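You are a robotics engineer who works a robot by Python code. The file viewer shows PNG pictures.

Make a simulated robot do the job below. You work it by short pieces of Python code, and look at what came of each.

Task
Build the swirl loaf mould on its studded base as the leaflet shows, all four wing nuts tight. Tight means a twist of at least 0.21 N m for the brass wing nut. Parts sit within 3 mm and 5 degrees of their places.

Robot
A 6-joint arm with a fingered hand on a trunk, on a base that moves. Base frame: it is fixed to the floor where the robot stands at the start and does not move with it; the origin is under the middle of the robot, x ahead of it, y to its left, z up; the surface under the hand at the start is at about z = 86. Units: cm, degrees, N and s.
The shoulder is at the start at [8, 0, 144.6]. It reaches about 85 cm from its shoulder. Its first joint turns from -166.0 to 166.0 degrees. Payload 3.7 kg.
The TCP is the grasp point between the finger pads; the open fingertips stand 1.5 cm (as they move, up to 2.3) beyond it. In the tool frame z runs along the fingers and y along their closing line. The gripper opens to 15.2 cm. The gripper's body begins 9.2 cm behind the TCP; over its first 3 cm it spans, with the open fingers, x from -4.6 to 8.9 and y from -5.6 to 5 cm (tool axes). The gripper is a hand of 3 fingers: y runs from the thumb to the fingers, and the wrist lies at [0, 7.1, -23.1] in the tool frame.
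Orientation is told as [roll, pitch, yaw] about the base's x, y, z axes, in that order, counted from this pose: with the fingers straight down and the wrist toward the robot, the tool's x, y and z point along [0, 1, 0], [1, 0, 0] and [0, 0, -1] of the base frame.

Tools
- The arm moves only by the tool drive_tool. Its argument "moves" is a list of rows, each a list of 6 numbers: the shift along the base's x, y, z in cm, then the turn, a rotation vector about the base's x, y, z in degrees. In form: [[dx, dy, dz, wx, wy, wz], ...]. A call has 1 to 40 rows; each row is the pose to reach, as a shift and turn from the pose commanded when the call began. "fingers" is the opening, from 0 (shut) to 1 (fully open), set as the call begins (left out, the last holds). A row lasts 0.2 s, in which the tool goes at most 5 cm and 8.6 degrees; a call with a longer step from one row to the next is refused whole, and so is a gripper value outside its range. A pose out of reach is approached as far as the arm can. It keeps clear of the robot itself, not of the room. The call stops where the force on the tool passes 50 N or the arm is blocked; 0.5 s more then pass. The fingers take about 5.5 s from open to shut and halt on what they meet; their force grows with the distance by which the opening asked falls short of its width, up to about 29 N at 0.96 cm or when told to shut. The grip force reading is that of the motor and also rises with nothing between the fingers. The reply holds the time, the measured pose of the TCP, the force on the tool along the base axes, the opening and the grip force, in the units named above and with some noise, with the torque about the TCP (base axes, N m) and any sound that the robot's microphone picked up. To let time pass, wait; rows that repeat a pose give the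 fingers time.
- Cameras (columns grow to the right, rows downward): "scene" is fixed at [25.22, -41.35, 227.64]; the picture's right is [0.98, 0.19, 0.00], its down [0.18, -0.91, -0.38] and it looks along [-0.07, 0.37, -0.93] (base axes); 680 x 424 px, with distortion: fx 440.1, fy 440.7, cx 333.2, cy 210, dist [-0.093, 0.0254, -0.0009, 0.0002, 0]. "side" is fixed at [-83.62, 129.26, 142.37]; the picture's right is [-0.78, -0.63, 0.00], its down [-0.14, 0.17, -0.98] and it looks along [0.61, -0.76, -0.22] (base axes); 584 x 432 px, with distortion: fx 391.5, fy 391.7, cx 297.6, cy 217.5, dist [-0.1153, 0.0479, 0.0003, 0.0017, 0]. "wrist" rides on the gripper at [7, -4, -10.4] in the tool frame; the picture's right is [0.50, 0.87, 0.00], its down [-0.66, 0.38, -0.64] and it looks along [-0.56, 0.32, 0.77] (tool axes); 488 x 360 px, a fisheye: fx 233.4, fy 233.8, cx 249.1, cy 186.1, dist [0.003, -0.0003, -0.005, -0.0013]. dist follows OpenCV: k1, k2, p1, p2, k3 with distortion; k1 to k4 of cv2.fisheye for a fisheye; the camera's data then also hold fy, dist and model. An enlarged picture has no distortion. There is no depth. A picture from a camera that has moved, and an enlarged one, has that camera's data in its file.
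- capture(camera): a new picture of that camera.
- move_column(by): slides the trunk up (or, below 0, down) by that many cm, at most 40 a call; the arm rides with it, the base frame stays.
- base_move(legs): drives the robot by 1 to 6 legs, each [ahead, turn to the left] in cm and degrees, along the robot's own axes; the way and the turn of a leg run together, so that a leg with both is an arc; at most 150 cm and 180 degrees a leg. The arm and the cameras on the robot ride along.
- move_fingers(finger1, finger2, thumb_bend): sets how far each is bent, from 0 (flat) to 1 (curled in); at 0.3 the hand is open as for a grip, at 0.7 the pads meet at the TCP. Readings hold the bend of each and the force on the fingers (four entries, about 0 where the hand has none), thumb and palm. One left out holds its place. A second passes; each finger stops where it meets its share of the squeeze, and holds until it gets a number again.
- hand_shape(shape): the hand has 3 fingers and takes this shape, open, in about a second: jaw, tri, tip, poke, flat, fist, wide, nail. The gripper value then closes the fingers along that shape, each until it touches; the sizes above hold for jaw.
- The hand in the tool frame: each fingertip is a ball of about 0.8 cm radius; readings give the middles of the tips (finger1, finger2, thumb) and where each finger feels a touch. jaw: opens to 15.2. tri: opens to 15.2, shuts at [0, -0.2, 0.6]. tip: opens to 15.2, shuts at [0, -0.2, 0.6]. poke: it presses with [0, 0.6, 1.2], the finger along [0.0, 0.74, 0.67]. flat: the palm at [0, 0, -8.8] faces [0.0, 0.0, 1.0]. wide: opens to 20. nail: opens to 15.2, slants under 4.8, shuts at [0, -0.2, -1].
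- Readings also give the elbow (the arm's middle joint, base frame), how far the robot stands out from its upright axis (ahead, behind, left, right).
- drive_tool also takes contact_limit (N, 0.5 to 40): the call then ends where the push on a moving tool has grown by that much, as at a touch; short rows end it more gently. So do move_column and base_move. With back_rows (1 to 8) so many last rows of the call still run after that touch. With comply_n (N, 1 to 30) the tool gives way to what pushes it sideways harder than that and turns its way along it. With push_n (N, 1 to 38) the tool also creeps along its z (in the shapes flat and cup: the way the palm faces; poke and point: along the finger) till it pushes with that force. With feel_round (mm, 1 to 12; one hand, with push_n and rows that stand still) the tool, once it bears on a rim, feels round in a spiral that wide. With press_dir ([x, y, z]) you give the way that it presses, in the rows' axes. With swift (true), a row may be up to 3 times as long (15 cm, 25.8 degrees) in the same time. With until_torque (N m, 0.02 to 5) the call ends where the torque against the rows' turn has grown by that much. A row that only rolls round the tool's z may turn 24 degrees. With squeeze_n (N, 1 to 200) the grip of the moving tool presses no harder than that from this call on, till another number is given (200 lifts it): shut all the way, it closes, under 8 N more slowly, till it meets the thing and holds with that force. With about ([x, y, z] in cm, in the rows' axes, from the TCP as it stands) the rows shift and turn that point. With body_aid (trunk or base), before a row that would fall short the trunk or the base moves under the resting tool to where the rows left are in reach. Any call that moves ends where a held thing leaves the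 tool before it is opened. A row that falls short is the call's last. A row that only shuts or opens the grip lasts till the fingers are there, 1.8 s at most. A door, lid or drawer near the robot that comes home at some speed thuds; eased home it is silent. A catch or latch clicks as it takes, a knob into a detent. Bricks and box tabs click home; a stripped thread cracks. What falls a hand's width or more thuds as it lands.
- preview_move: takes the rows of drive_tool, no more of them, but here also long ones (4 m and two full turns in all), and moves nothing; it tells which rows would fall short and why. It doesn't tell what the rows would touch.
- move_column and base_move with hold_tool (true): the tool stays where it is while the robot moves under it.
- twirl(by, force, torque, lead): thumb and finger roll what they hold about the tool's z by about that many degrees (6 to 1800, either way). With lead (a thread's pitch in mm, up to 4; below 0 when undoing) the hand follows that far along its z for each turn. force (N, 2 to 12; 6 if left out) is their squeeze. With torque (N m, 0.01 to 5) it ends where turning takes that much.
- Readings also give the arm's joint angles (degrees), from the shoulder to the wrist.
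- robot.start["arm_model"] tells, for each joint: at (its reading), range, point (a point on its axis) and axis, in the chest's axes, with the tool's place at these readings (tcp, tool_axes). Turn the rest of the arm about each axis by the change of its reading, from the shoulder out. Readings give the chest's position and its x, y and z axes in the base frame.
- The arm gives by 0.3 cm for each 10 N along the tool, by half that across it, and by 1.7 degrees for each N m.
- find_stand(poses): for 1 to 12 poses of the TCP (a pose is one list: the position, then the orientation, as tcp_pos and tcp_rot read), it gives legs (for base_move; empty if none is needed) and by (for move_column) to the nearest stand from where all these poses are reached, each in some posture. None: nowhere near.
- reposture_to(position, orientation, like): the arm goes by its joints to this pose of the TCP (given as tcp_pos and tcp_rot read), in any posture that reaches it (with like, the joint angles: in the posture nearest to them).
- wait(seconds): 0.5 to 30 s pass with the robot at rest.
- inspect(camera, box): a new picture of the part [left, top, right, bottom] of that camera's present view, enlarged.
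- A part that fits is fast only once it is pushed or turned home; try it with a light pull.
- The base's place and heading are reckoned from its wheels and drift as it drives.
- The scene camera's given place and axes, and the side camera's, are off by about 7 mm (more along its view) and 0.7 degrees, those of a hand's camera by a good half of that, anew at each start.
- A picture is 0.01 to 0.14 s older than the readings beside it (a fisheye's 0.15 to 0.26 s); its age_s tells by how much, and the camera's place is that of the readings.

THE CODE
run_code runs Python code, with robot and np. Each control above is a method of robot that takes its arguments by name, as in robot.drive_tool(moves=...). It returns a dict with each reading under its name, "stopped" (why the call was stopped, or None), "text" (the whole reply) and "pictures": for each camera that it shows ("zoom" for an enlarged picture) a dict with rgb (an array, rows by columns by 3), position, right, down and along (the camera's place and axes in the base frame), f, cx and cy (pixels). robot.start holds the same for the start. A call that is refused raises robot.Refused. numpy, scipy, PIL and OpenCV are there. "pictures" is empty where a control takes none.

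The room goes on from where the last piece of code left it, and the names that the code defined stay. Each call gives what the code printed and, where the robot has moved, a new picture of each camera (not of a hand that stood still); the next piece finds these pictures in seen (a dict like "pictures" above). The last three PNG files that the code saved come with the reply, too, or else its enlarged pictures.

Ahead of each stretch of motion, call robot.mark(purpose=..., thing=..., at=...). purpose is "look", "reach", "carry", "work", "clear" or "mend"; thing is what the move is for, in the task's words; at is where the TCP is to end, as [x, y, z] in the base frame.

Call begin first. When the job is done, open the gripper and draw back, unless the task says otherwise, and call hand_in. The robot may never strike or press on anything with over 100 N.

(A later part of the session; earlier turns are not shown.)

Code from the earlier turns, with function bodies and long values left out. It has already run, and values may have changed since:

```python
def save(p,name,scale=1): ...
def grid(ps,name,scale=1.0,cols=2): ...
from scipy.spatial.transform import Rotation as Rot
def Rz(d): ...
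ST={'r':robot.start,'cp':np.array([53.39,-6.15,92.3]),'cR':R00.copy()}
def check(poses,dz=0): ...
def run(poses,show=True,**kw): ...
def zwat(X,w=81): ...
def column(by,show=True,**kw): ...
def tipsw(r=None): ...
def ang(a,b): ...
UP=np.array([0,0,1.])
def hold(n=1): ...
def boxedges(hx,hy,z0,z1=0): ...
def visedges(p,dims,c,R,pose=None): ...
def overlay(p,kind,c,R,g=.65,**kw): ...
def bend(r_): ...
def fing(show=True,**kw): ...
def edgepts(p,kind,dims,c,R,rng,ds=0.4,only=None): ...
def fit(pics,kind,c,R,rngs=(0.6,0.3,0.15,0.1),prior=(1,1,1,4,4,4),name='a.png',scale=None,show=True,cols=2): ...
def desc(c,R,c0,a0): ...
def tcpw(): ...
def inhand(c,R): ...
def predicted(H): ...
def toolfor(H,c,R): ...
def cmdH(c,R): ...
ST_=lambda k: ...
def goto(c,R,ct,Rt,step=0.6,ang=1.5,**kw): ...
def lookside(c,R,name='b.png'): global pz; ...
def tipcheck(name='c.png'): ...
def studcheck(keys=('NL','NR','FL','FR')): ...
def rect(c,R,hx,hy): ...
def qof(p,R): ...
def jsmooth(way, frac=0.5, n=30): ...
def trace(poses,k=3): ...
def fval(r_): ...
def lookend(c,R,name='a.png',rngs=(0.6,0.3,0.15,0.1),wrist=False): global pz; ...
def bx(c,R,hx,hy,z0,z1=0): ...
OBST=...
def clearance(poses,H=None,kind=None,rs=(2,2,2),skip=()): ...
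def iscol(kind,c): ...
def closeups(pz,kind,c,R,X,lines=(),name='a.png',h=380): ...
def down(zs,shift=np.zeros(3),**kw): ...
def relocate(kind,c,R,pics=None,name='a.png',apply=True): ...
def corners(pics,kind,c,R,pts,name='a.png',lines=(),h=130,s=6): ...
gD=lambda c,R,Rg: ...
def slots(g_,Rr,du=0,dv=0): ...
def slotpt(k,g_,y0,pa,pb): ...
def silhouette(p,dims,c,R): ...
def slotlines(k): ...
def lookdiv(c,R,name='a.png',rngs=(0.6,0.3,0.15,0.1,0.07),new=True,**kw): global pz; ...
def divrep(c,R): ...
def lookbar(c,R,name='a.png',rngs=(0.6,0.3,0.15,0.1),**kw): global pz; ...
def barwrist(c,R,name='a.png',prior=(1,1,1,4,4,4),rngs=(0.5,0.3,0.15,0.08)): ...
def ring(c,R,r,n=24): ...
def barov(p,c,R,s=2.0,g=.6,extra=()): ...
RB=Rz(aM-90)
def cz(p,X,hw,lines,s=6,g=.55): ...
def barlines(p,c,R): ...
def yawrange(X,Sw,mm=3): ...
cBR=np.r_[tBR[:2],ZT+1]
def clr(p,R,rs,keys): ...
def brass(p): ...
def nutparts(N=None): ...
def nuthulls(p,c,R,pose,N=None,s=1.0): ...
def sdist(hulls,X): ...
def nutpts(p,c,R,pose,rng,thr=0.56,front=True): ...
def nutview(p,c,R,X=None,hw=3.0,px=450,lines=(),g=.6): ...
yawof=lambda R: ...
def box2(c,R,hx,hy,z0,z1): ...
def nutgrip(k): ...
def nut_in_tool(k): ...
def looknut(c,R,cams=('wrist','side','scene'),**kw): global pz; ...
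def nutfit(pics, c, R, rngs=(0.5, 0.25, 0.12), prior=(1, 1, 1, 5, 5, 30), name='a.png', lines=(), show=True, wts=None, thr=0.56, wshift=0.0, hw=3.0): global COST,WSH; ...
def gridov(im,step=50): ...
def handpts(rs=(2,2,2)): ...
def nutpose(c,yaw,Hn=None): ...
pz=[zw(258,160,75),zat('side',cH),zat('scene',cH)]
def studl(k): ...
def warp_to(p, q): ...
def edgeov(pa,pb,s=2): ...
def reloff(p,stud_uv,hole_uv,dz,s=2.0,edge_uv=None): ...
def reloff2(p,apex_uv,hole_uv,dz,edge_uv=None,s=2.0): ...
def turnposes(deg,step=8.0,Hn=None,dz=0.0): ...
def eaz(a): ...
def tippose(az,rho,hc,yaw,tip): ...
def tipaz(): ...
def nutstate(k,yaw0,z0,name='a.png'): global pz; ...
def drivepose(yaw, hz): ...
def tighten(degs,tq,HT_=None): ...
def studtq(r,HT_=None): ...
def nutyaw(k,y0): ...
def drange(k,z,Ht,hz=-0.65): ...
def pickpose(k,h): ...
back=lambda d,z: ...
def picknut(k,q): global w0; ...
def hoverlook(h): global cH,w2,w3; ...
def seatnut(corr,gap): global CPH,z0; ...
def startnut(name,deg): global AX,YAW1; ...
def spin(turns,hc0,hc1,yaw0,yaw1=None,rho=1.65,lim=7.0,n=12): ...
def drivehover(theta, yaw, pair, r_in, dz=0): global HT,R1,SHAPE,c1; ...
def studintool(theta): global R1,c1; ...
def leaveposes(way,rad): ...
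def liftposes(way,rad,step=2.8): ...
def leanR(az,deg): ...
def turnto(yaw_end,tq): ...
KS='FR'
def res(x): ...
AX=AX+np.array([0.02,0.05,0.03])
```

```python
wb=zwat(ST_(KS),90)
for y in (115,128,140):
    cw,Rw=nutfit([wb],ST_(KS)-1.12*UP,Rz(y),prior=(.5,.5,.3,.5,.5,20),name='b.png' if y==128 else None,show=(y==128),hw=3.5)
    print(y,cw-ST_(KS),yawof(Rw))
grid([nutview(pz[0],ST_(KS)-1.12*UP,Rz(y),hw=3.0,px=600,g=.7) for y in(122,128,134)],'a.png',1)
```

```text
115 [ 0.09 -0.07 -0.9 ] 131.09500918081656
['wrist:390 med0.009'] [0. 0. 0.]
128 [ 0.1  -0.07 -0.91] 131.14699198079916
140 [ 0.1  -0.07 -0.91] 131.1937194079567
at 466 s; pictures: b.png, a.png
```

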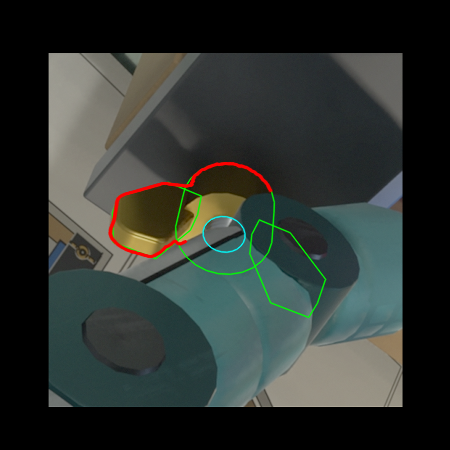

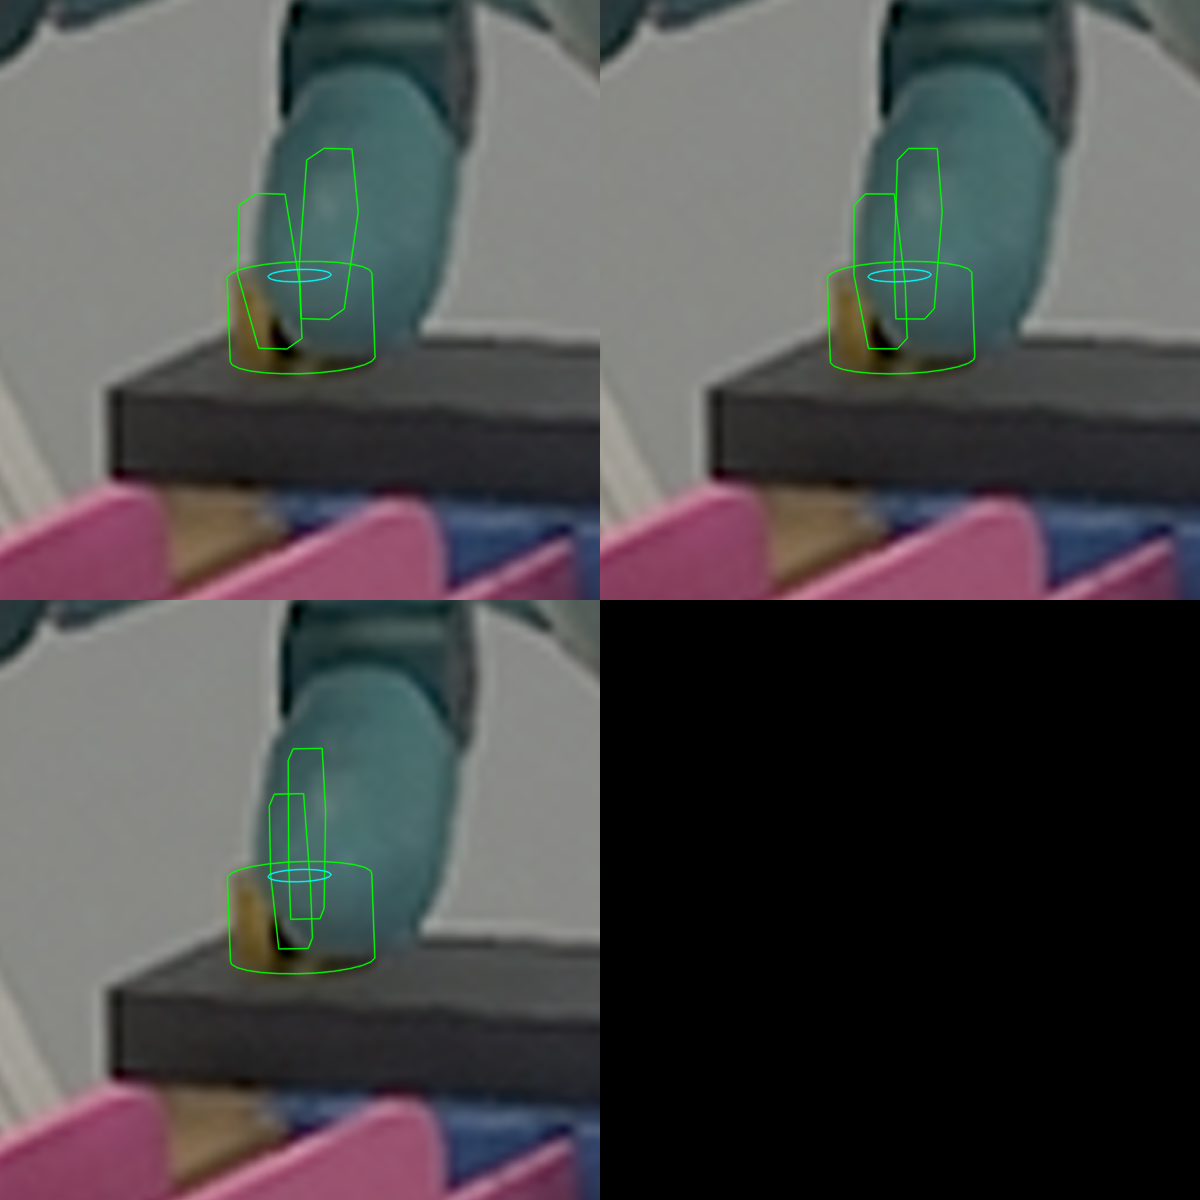

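```python
HT=Rz(240)@np.array([0,1.75/2+0.1,0]);print(HT)
ps=[drivepose(142,4.0),drivepose(142,2.0)]+[drivepose(y,0.2) for y in np.arange(142,77,-4.0)]
print(check(ps))
SHAPE='jaw';clearance(ps[:1],rs=(8.4,)*3);SHAPE='nail';clearance(ps,rs=(1.75,)*3,skip=(KS,))
print(list(OBST))
def rowsof(ps):
    from scipy.spatial.transform import Rotation as _R
    return [[float(x) for x in np.r_[p-ST['cp'],np.degrees(_R.from_matrix(R@ST['cR'].T).as_rotvec())]] for p,R in ps]
print(robot.preview_move(moves=rowsof(ps))['text'])
```

```text
[ 0.84 -0.49  0.  ]
n=19 dmax=60.5 j6min=-91.0 j7 -168.6..-99.3 j4 23..70 elbow zmin=111
True
clearance {'sN': (4.06, 0), 'NR': (2.53, 0), 'endR': (3.87, 0), 'bar2': (2.85, 0), 'pN': (4.31, 0), 'nNR': (1.61, 0)}
clearance {'bar2': (0.51, 2), 'sF': (1.51, 6), 'endR': (1.51, 9), 'pF': (2.36, 6), 'pN': (3.66, 3), 'nNR': (4.98, 2), 'leaflet': (4.93, 18)}
['leaflet', 'table', 'sN', 'sF', 'wall', 'NL', 'NR', 'FL', 'FR', 'endL', 'endR', 'pF', 'pFt', 'bar1', 'bar2', 'rack01', 'rack0-1', 'rack11', 'rack1-1', 'pN', 'pNt', 'nNR', 'nFL', 'nNL']
every row is in reach
fingertips at the last pose, as now bent (base frame): [[81.2, -14.7, 101.3], [84.6, -15.4, 101.3], [82.8, -15.7, 97.4]]
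at 466 s; pictures: scene, wrist, side
```

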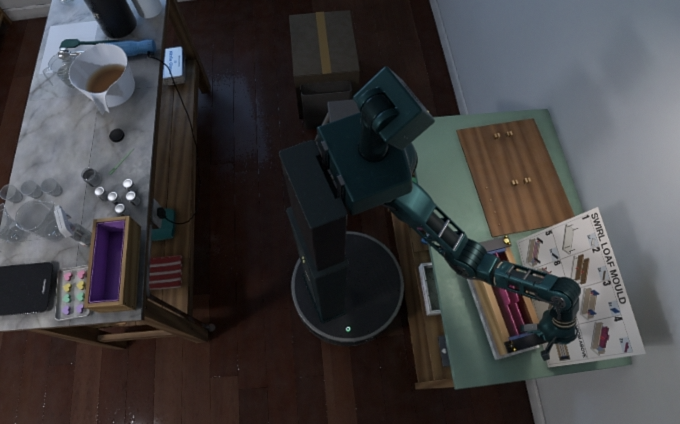

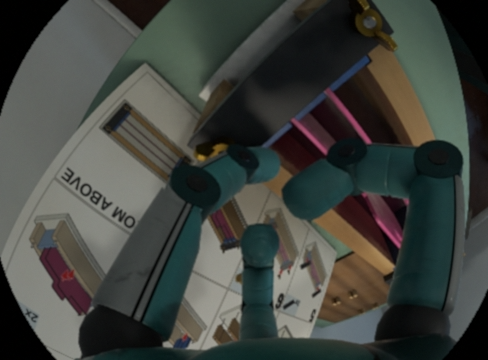

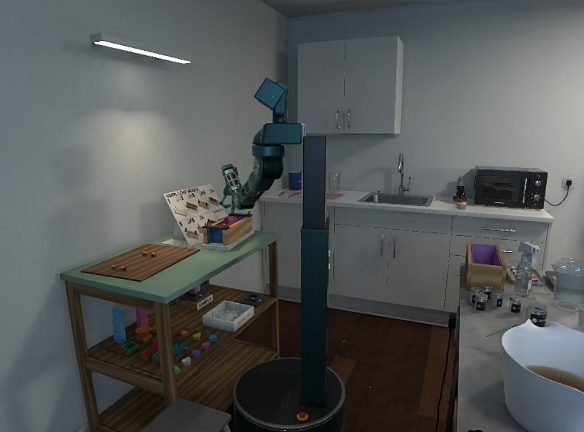

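```python
robot.mark(purpose='work',thing='fourth wing nut',at=[float(x) for x in drivepose(84,0.2)[0]])
q=drivehover(131,142.5,240,1.75)
```

```text
n=6 dmax=53.5 j6min=-91.4 j7 -169.1..-156.0 j4 70..75 elbow zmin=110
clearance {'sN': (4.06, 0), 'NR': (2.51, 0), 'endR': (3.87, 0), 'bar2': (2.85, 0), 'pN': (4.33, 0), 'nNR': (1.61, 0)}
clock: 473.4; tcp_pos: [81.77, -15.35, 99.73]; tcp_rot: [0.2, -0.2, 142.3]; force: [-1.0, 0.7, -0.2]; wrist_torque: [0.0, 0.03, -0.02]; gripper_width: 1.89; finger_force: 0.0; bend: [0.71, 0.71, 0.57]; finger forces: [0.0, 0.0, 0.0, 0.0, 0.1, 0.0]; fingertips: [[1.52, 0.92, -1.09], [-1.47, 0.91, -0.98], [0.04, -1.82, -1.0]]; joint angles: [57.6, 53.8, 0.0, 69.9, -8.7, -84.7, -169.0]; joints allow a turn about the tool's z of: [70.0, 0.0]
err to goal [-0.04  0.12 -0.09] [-0.04  0.28  0.15]
FR n 98 nut-studtop [-0.03 -0.   -1.12] yaw 130.4
['wrist:213 med0.007'] [0. 0. 0.]
nut in tool [ 0.61 -0.58  2.41] 130.79644348033136 want [ 0.84 -0.49  0.  ]
at 473 s; pictures: scene, wrist, side, a.png, b.png
```

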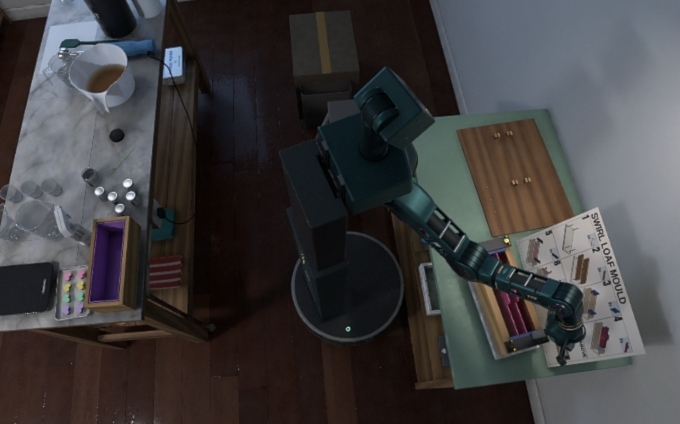

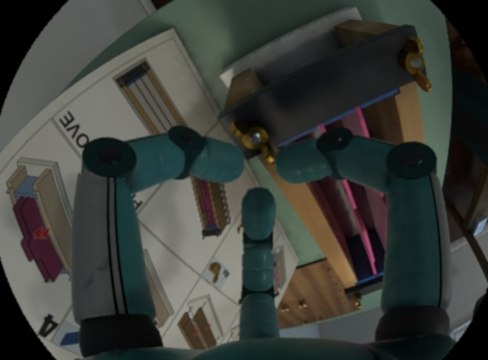

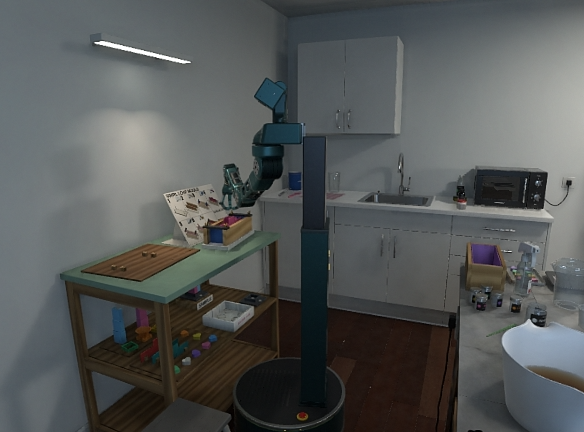

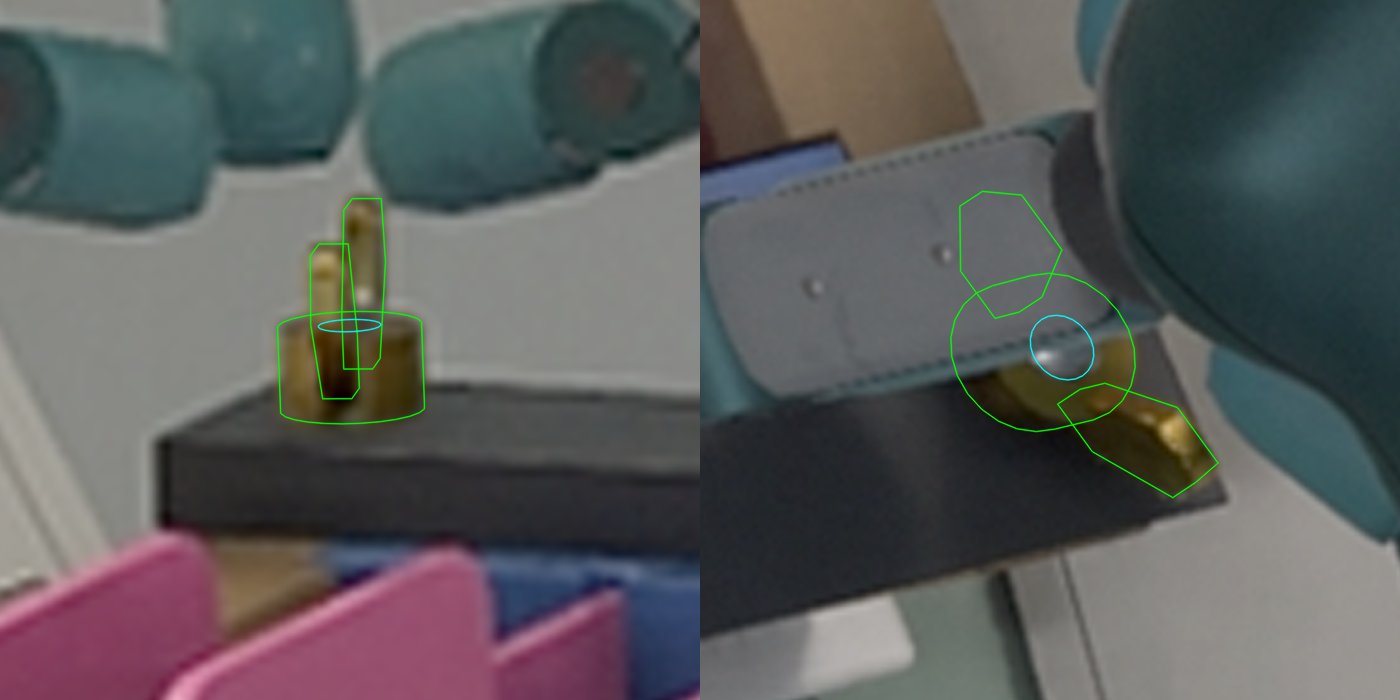

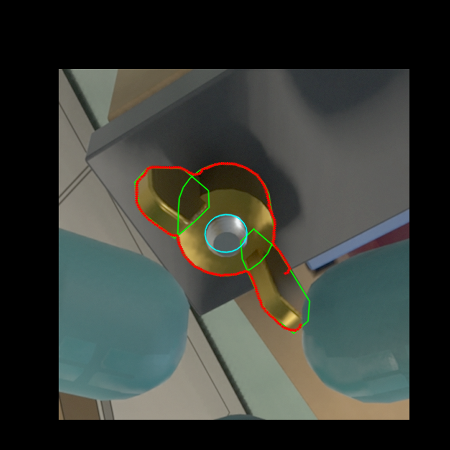

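```python
sh=-ST['cR']@np.array([0.21,0.12,0]);sh[2]=0;print(sh)
r=down([0.15,0.5,0.95,1.4,1.7,1.8],shift=sh,contact_limit=3)
q=studintool(130.5)
```

```text
[0.22 0.09 0.  ]
n=6 dmax=54.1 j6min=-83.9 j7 -168.4..-168.1 j4 68..69 elbow zmin=111
clock: 475.0; tcp_pos: [81.99, -15.31, 97.93]; tcp_rot: [0.2, -0.2, 142.3]; force: [-0.1, -1.2, -0.3]; wrist_torque: [-0.01, -0.01, 0.02]; gripper_width: 1.9; finger_force: 0.2; bend: [0.71, 0.71, 0.57]; finger forces: [0.3, 0.0, 0.1, 0.1, 0.0, 0.0]; fingertips: [[1.52, 0.92, -1.09], [-1.47, 0.91, -0.98], [0.04, -1.82, -1.0]]; joint angles: [57.4, 52.5, 0.0, 68.2, -8.8, -81.8, -168.4]; joints allow a turn about the tool's z of: [70.0, 0.0]
err to goal [-0.04  0.07 -0.09] [-0.04  0.28  0.15]
FR n 58 nut-studtop [-0.01  0.02 -1.12] yaw 126.1
['wrist:209 med0.008'] [0. 0. 0.]
nut in tool [ 0.78 -0.46  0.52] 130.32467361689024 want [ 0.84 -0.49  0.  ]
at 475 s; pictures: scene, wrist, side, a.png, b.png
```

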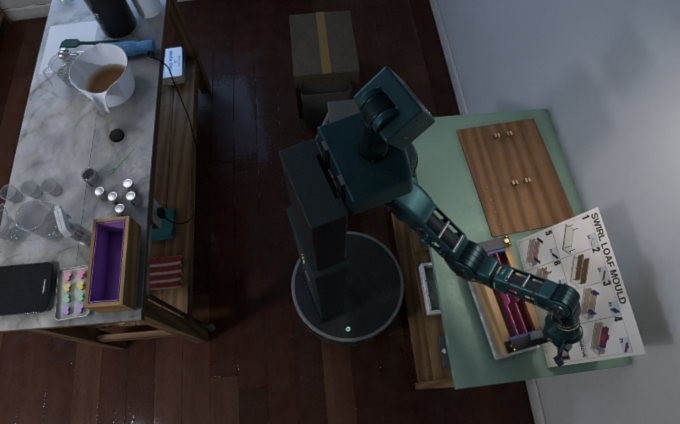

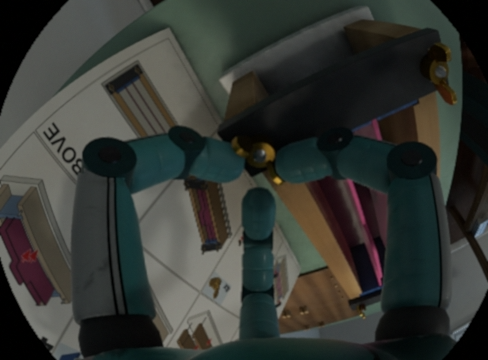

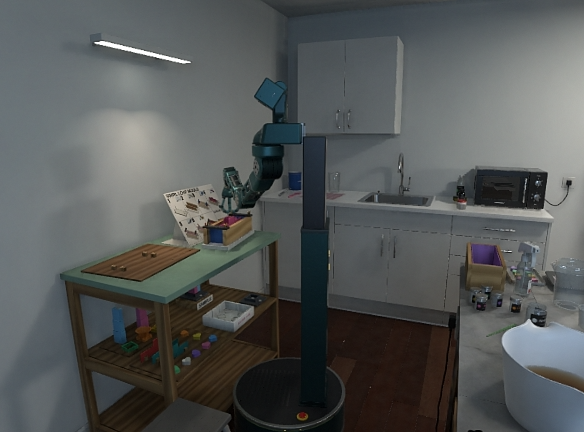

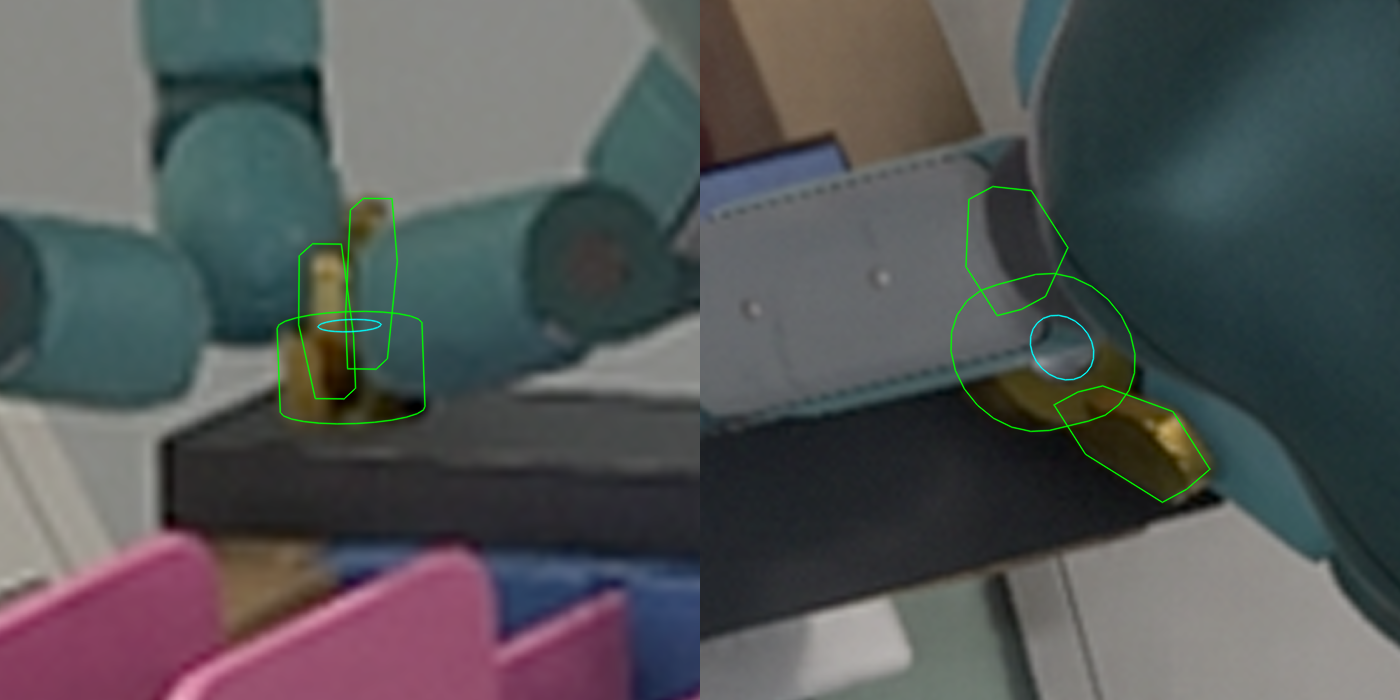

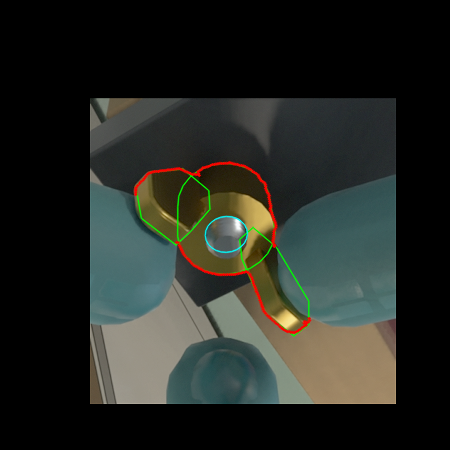

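```python
HT=np.array([0.78,-0.46,0])
r=turnto(81.5,0.36)
print(r['text'])
q=studintool(max(85,ST['r']['tcp_rot'][2]+3))
```

```text
n=23 dmax=60.1 j6min=-90.8 j7 -165.2..-104.4 j4 30..68 elbow zmin=111
clock: 481.8; tcp_pos: [82.81, -15.97, 98.01]; tcp_rot: [0.0, -0.3, 81.8]; force: [-1.2, -0.7, -1.9]; mean force: [-0.91, -0.9, -1.38]; wrist_torque: [-0.01, -0.03, 0.31]; gripper_width: 1.9; finger_force: 0.0; bend: [0.71, 0.71, 0.57]; finger forces: [12.1, 0.0, 0.0, 0.0, 10.4, 0.1]; fingertips: [[1.62, 0.95, -0.88], [-1.47, 0.91, -0.98], [0.04, -1.82, -1.0]]; touch: [[1.18, 1.02, -0.91], -, [0.55, -1.96, -1.08]]; joint angles: [52.8, 68.9, 0.0, 32.0, -38.7, -91.1, -105.6]; joints allow a turn about the tool's z of: [0.0, -60.0]
torque about stud 0.306
clock: 481.8
tcp_pos: [82.81, -15.97, 98.01]
tcp_rot: [0.0, -0.3, 81.8]
force: [-1.2, -0.7, -1.9]
mean force: [-0.91, -0.9, -1.38]
wrist_torque: [-0.01, -0.03, 0.31]
gripper_width: 1.9
finger_force: 0.0
shape: nail
bend: [0.71, 0.71, 0.57]
finger forces: [12.1, 0.0, 0.0, 0.0, 10.4, 0.1]
fingertips: [[1.62, 0.95, -0.88], [-1.47, 0.91, -0.98], [0.04, -1.82, -1.0]]
touch: [[1.18, 1.02, -0.91], -, [0.55, -1.96, -1.08]]
joint angles: [52.8, 68.9, 0.0, 32.0, -38.7, -91.1, -105.6]
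elbow: [58.74, 0.09, 119.72]
joints allow a turn about the tool's z of: [0.0, -60.0]
trunk travel left (down, up): [-64.7, 19.3]
robot x, y, heading: [20.83, 6.42, 33.1]
stands out: [50.0, 26.8, 30.4, 58.9]
chest position: [20.87, 6.41, 128.66]
chest axes: [[0.8364, 0.5482, 0.0002], [-0.5482, 0.8364, 0.0004], [0.0001, -0.0004, 1.0]]
FR n 34 nut-studtop [-0.    0.01 -1.14] yaw 84.3
['wrist:294 med0.007'] [0. 0. 0.]
nut in tool [ 0.69 -0.4   0.55] 85.3940604688164 want [ 0.78 -0.46  0.  ]
at 482 s; pictures: scene, wrist, side, a.png, b.png
```

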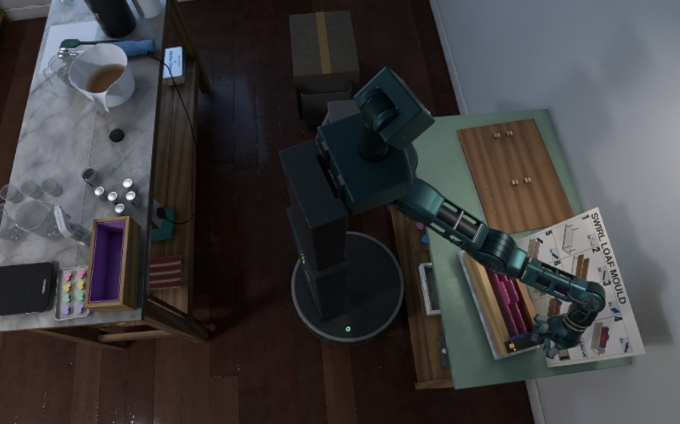

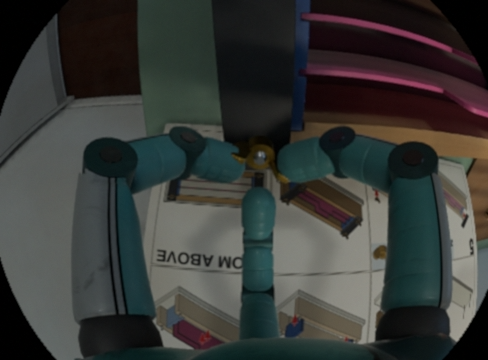

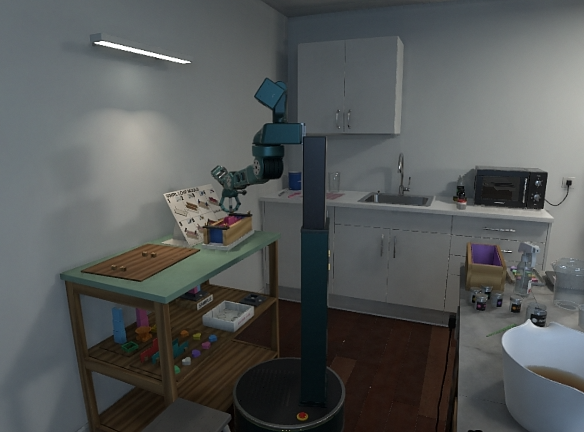

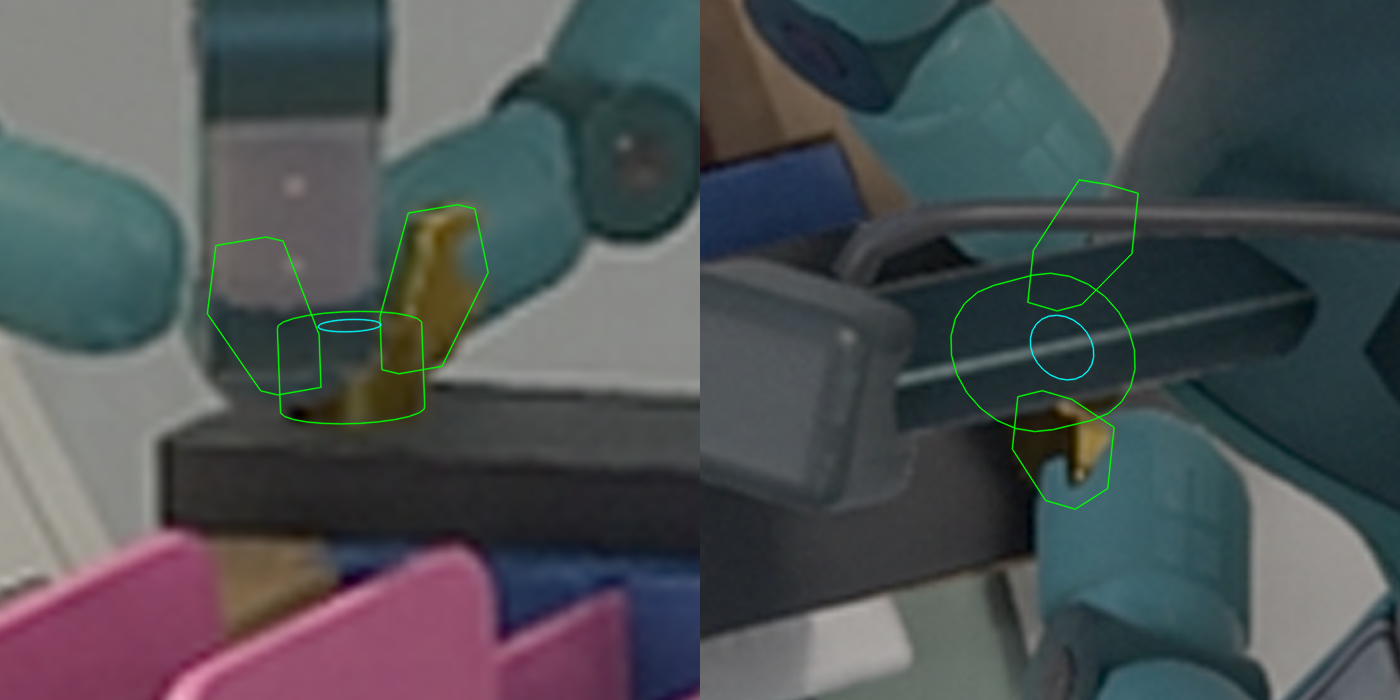

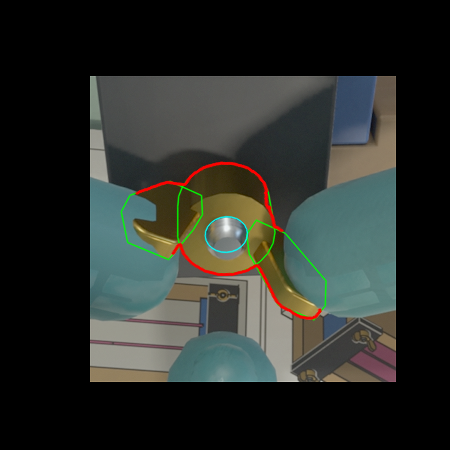

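```python
p0=ST['cp'].copy();Rb=Rz(12)@ST['cR']
for d,yw in [((-3,-3,8),0),((-4,-6,9),0),((-5,-8,9),8),((-6,-10,9),12),((-8,-12,9),12),((-10,-14,9),15)]:
    way=[(p0+np.array([d[0]*0.25,d[1]*0.25,d[2]-1.5]),Rz(yw*.25)@Rb),(p0+np.array(d,float),Rz(yw)@Rb)]
    poses=leaveposes(way,[2.0]);print(d,yw,check(poses))
    SHAPE='jaw';clearance(poses[4:],rs=(8.4,)*3);SHAPE='nail'
```

```text
n=6 dmax=59.4 j6min=-99.7 j7 -130.4..-110.8 j4 37..57 elbow zmin=117
(-3, -3, 8) 0 True
clearance {'leaflet': (4.13, 0)}
n=10 dmax=59.4 j6min=-98.0 j7 -132.6..-110.8 j4 37..55 elbow zmin=117
(-4, -6, 9) 0 True
clearance {'leaflet': (1.7, 0), 'pF': (4.24, 0), 'pFt': (4.75, 0), 'pN': (4.58, 0), 'pNt': (4.72, 0)}
n=10 dmax=59.4 j6min=-96.2 j7 -141.5..-110.8 j4 37..59 elbow zmin=117
(-5, -8, 9) 8 True
clearance {'leaflet': (2.04, 0), 'pF': (4.65, 0), 'pN': (4.88, 0)}
n=11 dmax=59.4 j6min=-95.7 j7 -146.6..-110.8 j4 37..59 elbow zmin=117
(-6, -10, 9) 12 True
clearance {'leaflet': (1.97, 0), 'pF': (4.5, 0), 'pN': (4.73, 0), 'pNt': (4.97, 0)}
n=12 dmax=59.4 j6min=-96.2 j7 -149.3..-110.8 j4 37..62 elbow zmin=117
(-8, -12, 9) 12 True
clearance {'leaflet': (1.99, 0), 'pF': (4.47, 0), 'pN': (4.67, 0), 'pNt': (4.94, 0)}
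n=12 dmax=59.4 j6min=-96.4 j7 -154.5..-110.8 j4 37..65 elbow zmin=116
(-10, -14, 9) 15 True
clearance {'leaflet': (2.38, 0), 'pF': (4.8, 0), 'pN': (4.85, 0), 'nNR': (4.94, 2)}
at 482 s; pictures: none, as the robot has not moved
```

```python
d,yw=(-8,-12,9),12
way=[(p0+np.array([d[0]*0.25,d[1]*0.25,d[2]-1.5]),Rz(yw*.25)@Rb),(p0+np.array(d,float),Rz(yw)@Rb)]
poses=leaveposes(way,[2.0]);assert check(poses)
robot.mark(purpose='clear',thing='swirl loaf mould',at=[float(x) for x in poses[-1][0]+15*UP])
r=run(poses,fingers=1.0);assert not r['stopped']
r=column(15)
```

```text
n=12 dmax=59.4 j6min=-96.2 j7 -149.3..-110.8 j4 37..62 elbow zmin=117
clock: 484.7; tcp_pos: [74.71, -27.93, 106.94]; tcp_rot: [0.0, -0.3, 105.3]; force: [0.7, -0.8, -0.4]; wrist_torque: [-0.02, -0.04, 0.02]; gripper_width: 15.21; finger_force: 0.0; bend: [0.3, 0.3, 0.3]; finger forces: [0.0, 0.0, 0.0, 0.1, 0.1, 0.0]; fingertips: [[7.24, 4.2, 0.67], [-7.35, 4.26, 0.7], [-0.05, -8.36, 0.68]]; joint angles: [68.6, 64.6, 0.0, 62.3, -23.9, -93.8, -149.5]; joints allow a turn about the tool's z of: [50.0, -20.0]
err to goal [-0.05  0.01 -0.08] [ 0.29  0.08 -0.05]
clock: 487.2; tcp_pos: [74.66, -27.88, 121.88]; tcp_rot: [0.0, -0.3, 105.3]; force: [0.7, -0.7, 0.3]; wrist_torque: [0.03, 0.02, 0.02]; gripper_width: 15.21; finger_force: 0.0; bend: [0.3, 0.3, 0.3]; finger forces: [0.1, 0.0, 0.1, 0.0, 0.0, 0.1]; fingertips: [[7.24, 4.2, 0.67], [-7.35, 4.26, 0.7], [-0.05, -8.36, 0.68]]; joint angles: [68.5, 64.7, 0.0, 62.0, -24.0, -93.7, -149.4]
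at 487 s; pictures: scene, wrist, side
```

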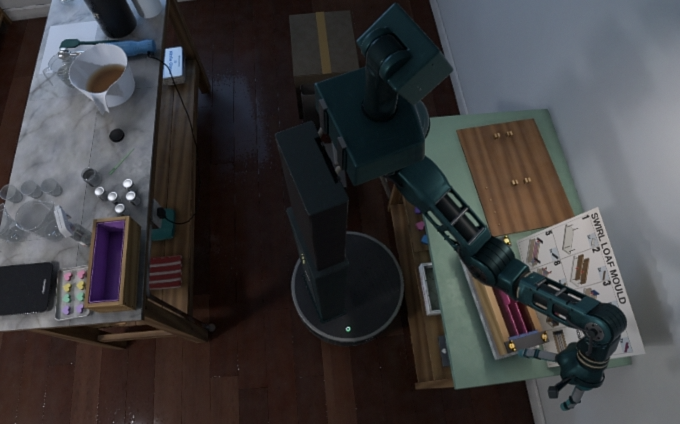

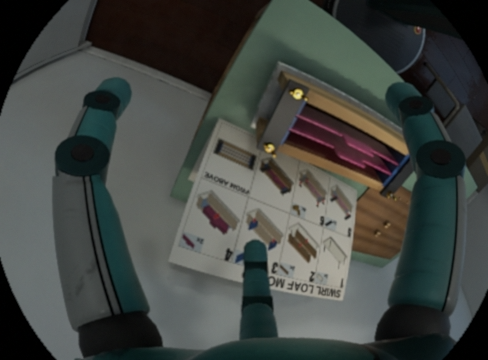

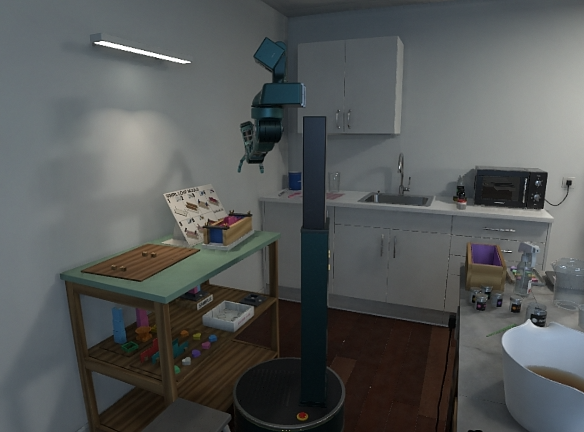

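```python
ims=[]
for k,y in (('NL',118),('FL',118),('NR',115),('FR',85)):
    c1,R1=nutstate(k,[y],-1.12,name='a.png');ims+=[nutview(p,c1,R1,hw=3.5,px=380,g=.7) for p in pz]
save(np.vstack([np.hstack([np.asarray(i) for i in ims[0::2]]),np.hstack([np.asarray(i) for i in ims[1::2]])]),'a.png')
from PIL import Image as _I
def zz(cam,box,s=2,g=.7):
    p=robot.inspect(camera=cam,box=box)['pictures']['zoom'];a=(255*(p['rgb']/255.)**g).astype(np.uint8)
    return np.asarray(_I.fromarray(a).resize((int(a.shape[1]*s),int(a.shape[0]*s)),_I.BICUBIC))
save(zz('wrist',[160,40,440,310],2.4),'b.png')
save(zz('side',[185,195,265,255],2),'c.png')
```

```text
NL n 52 nut-studtop [ 0.01  0.01 -1.12] yaw 119.4
FL n 137 nut-studtop [-0.03  0.03 -1.05] yaw 118.0
NR n 169 nut-studtop [ 0.02  0.01 -1.12] yaw 115.4
FR n 179 nut-studtop [ 0.01  0.02 -1.13] yaw 85.8
at 487 s; pictures: a.png, b.png, c.png
```

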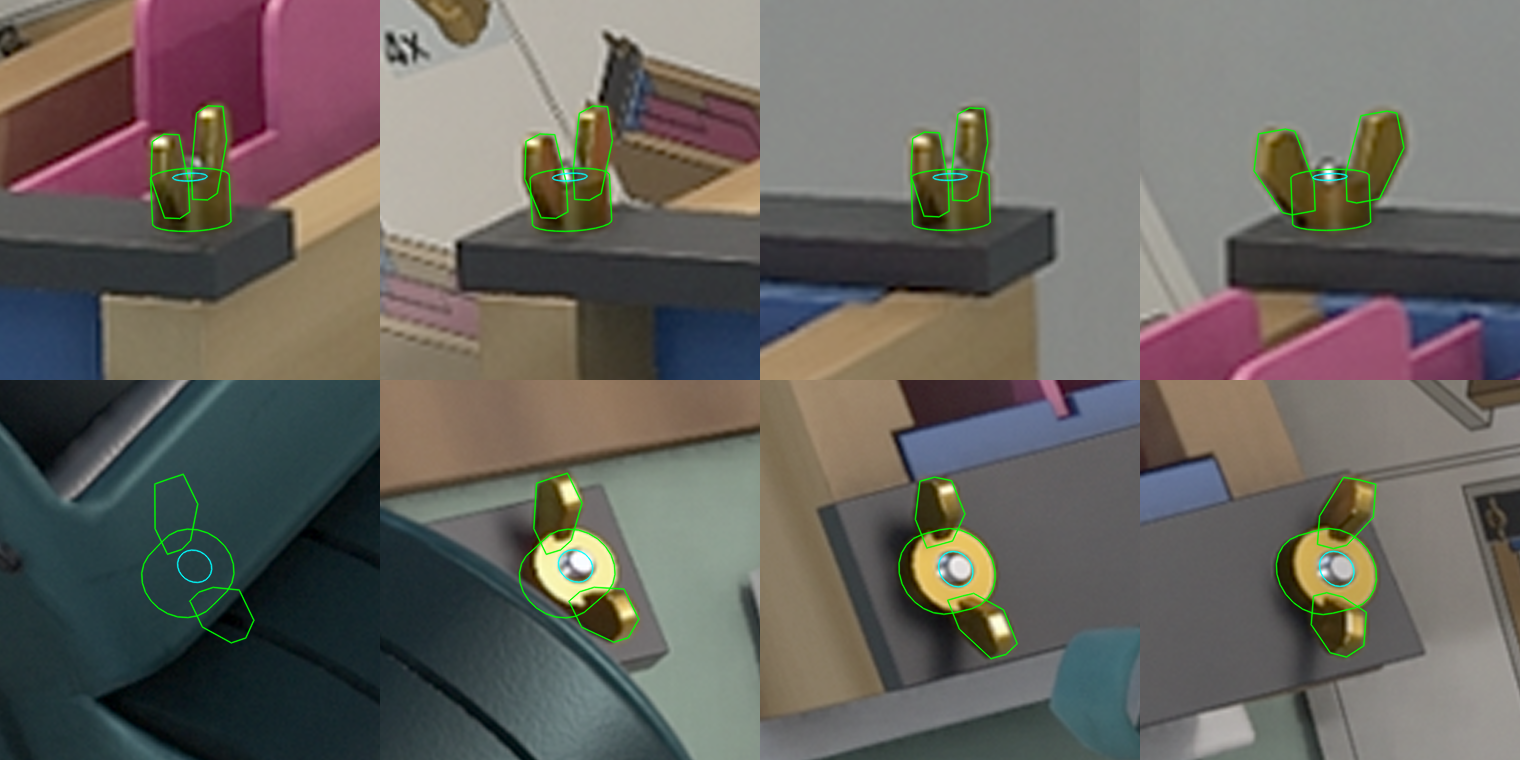

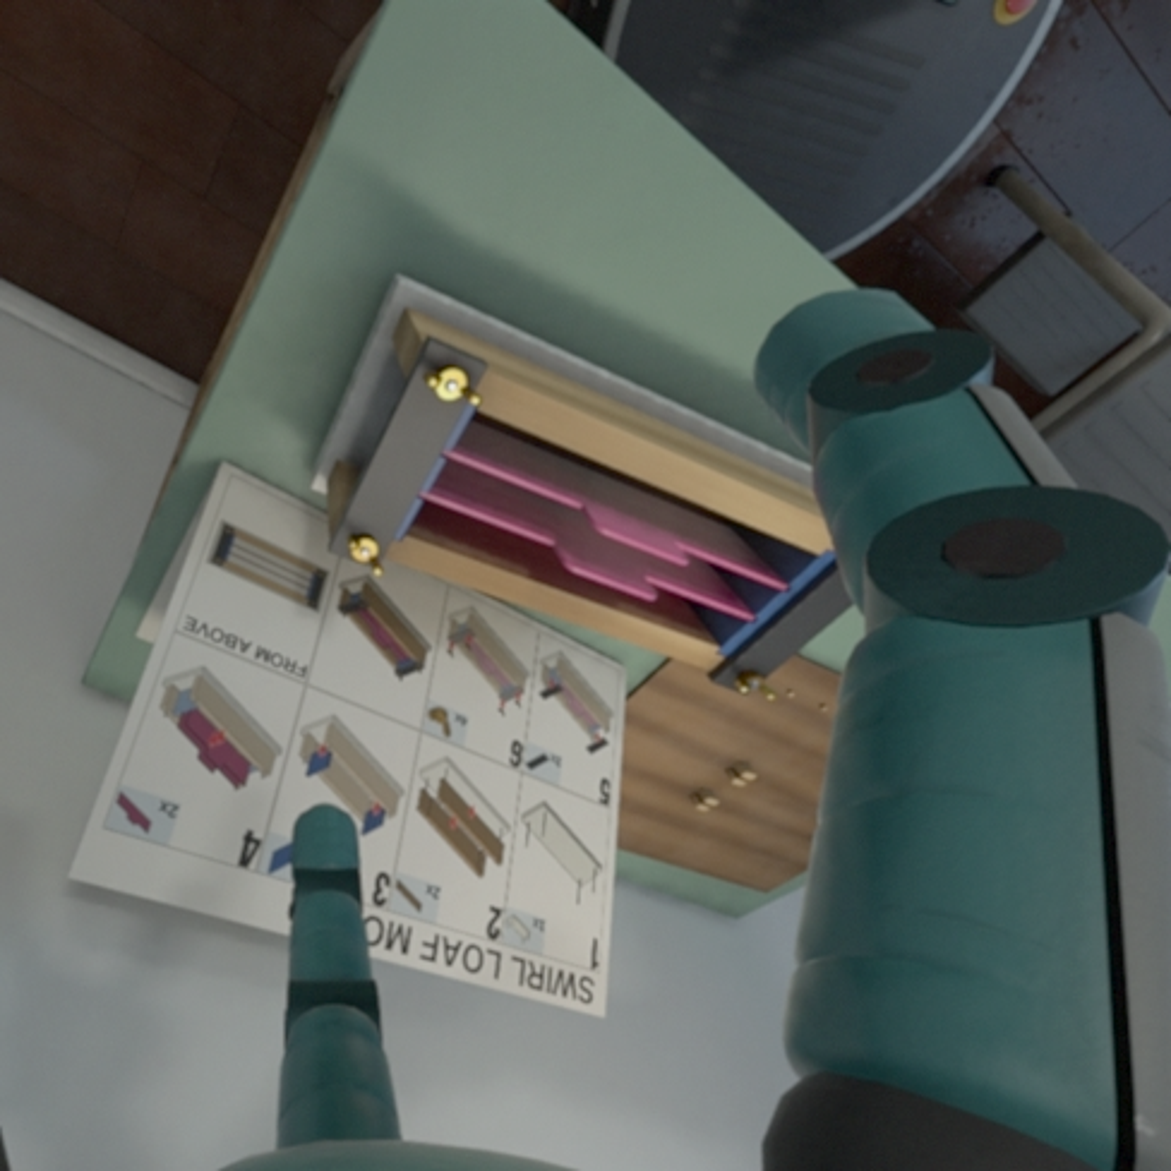

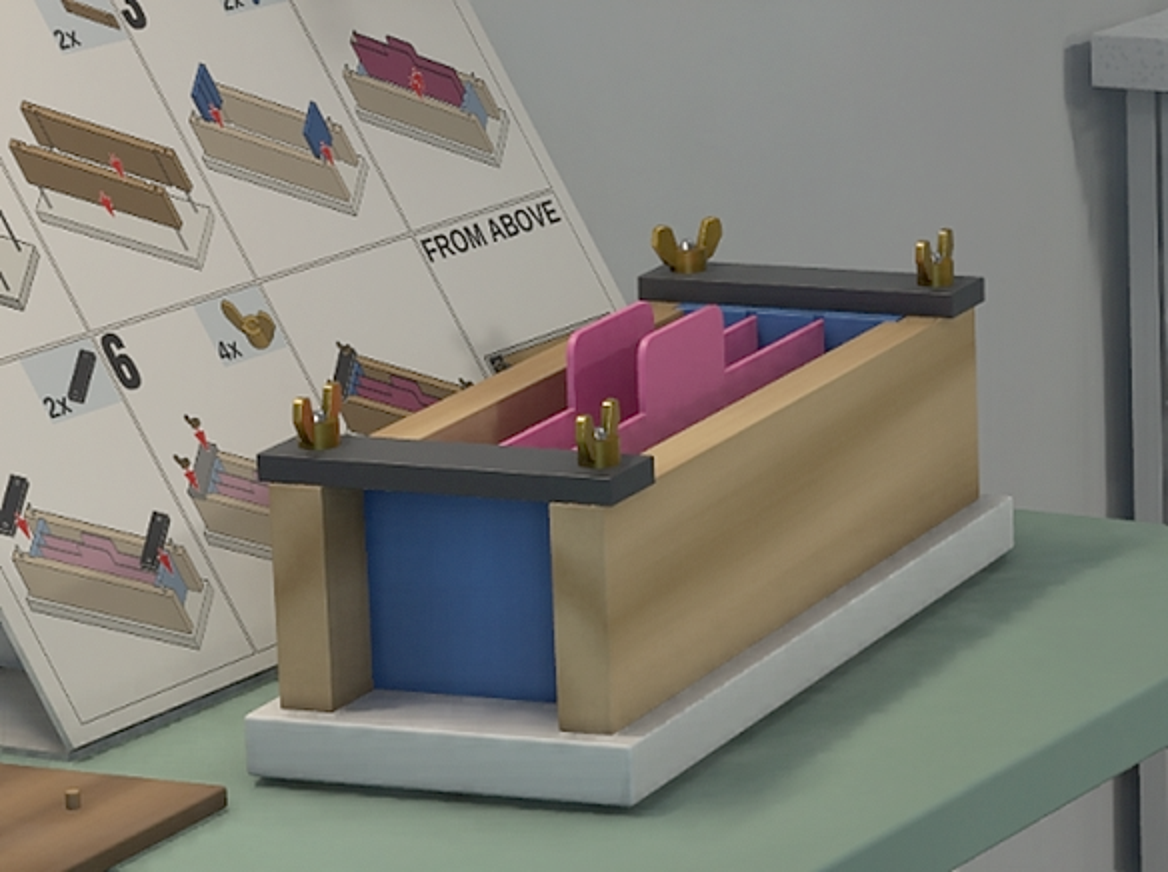

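```python
c,R=lookbar(cBR,RB,name='a.png')[:2];print('bar R',c-cBR,np.degrees(Rot.from_matrix(R@RB.T).as_rotvec()))
s0=robot.start['pictures'];now={k:robot.capture(camera=k)['pictures'][k]['rgb'] for k in('scene','side')}
save(np.hstack([s0['scene']['rgb'],now['scene']]),'b.png');save(np.hstack([s0['side']['rgb'],now['side']]),'c.png')
```

```text
['scene:87/88 med0.014', 'side:102/109 med0.026']
bar R [ 0.05 -0.05  0.03] [ 0.27  0.11 -0.19]
at 487 s; pictures: a.png, b.png, c.png
```

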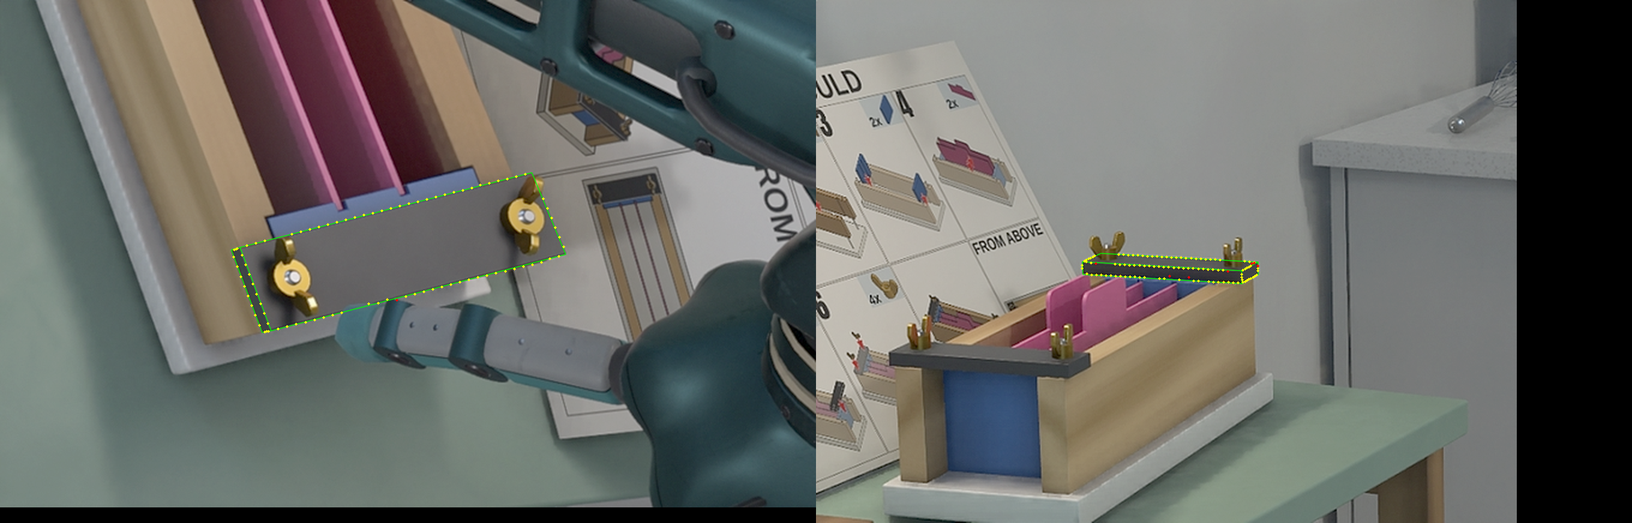

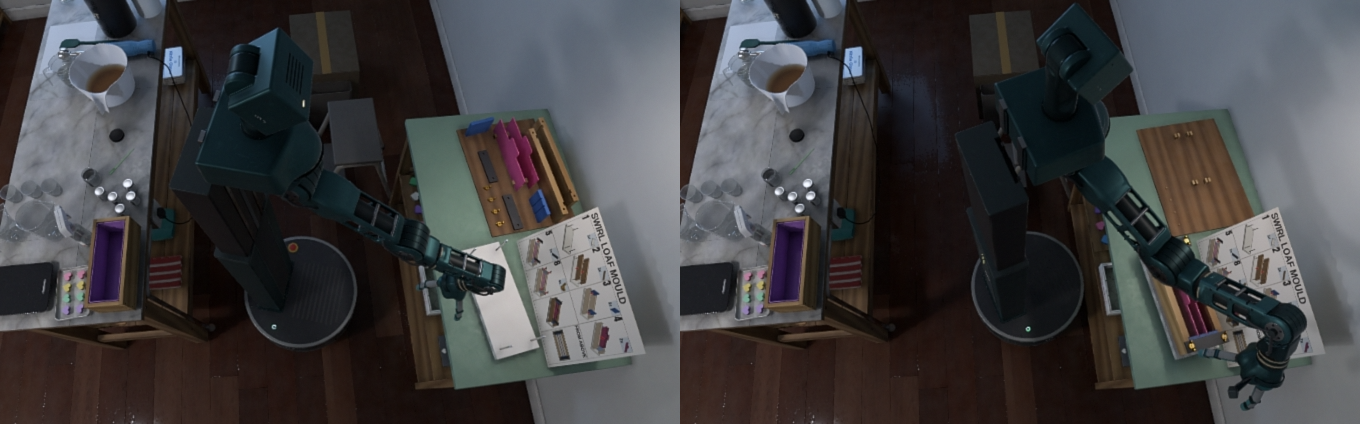

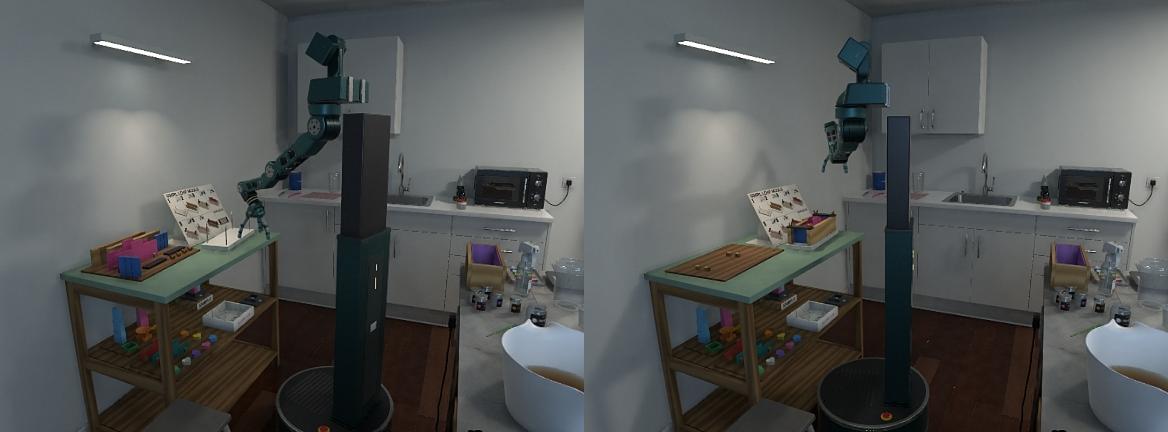

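Request:
hand_in()

```text
Handed in.
```

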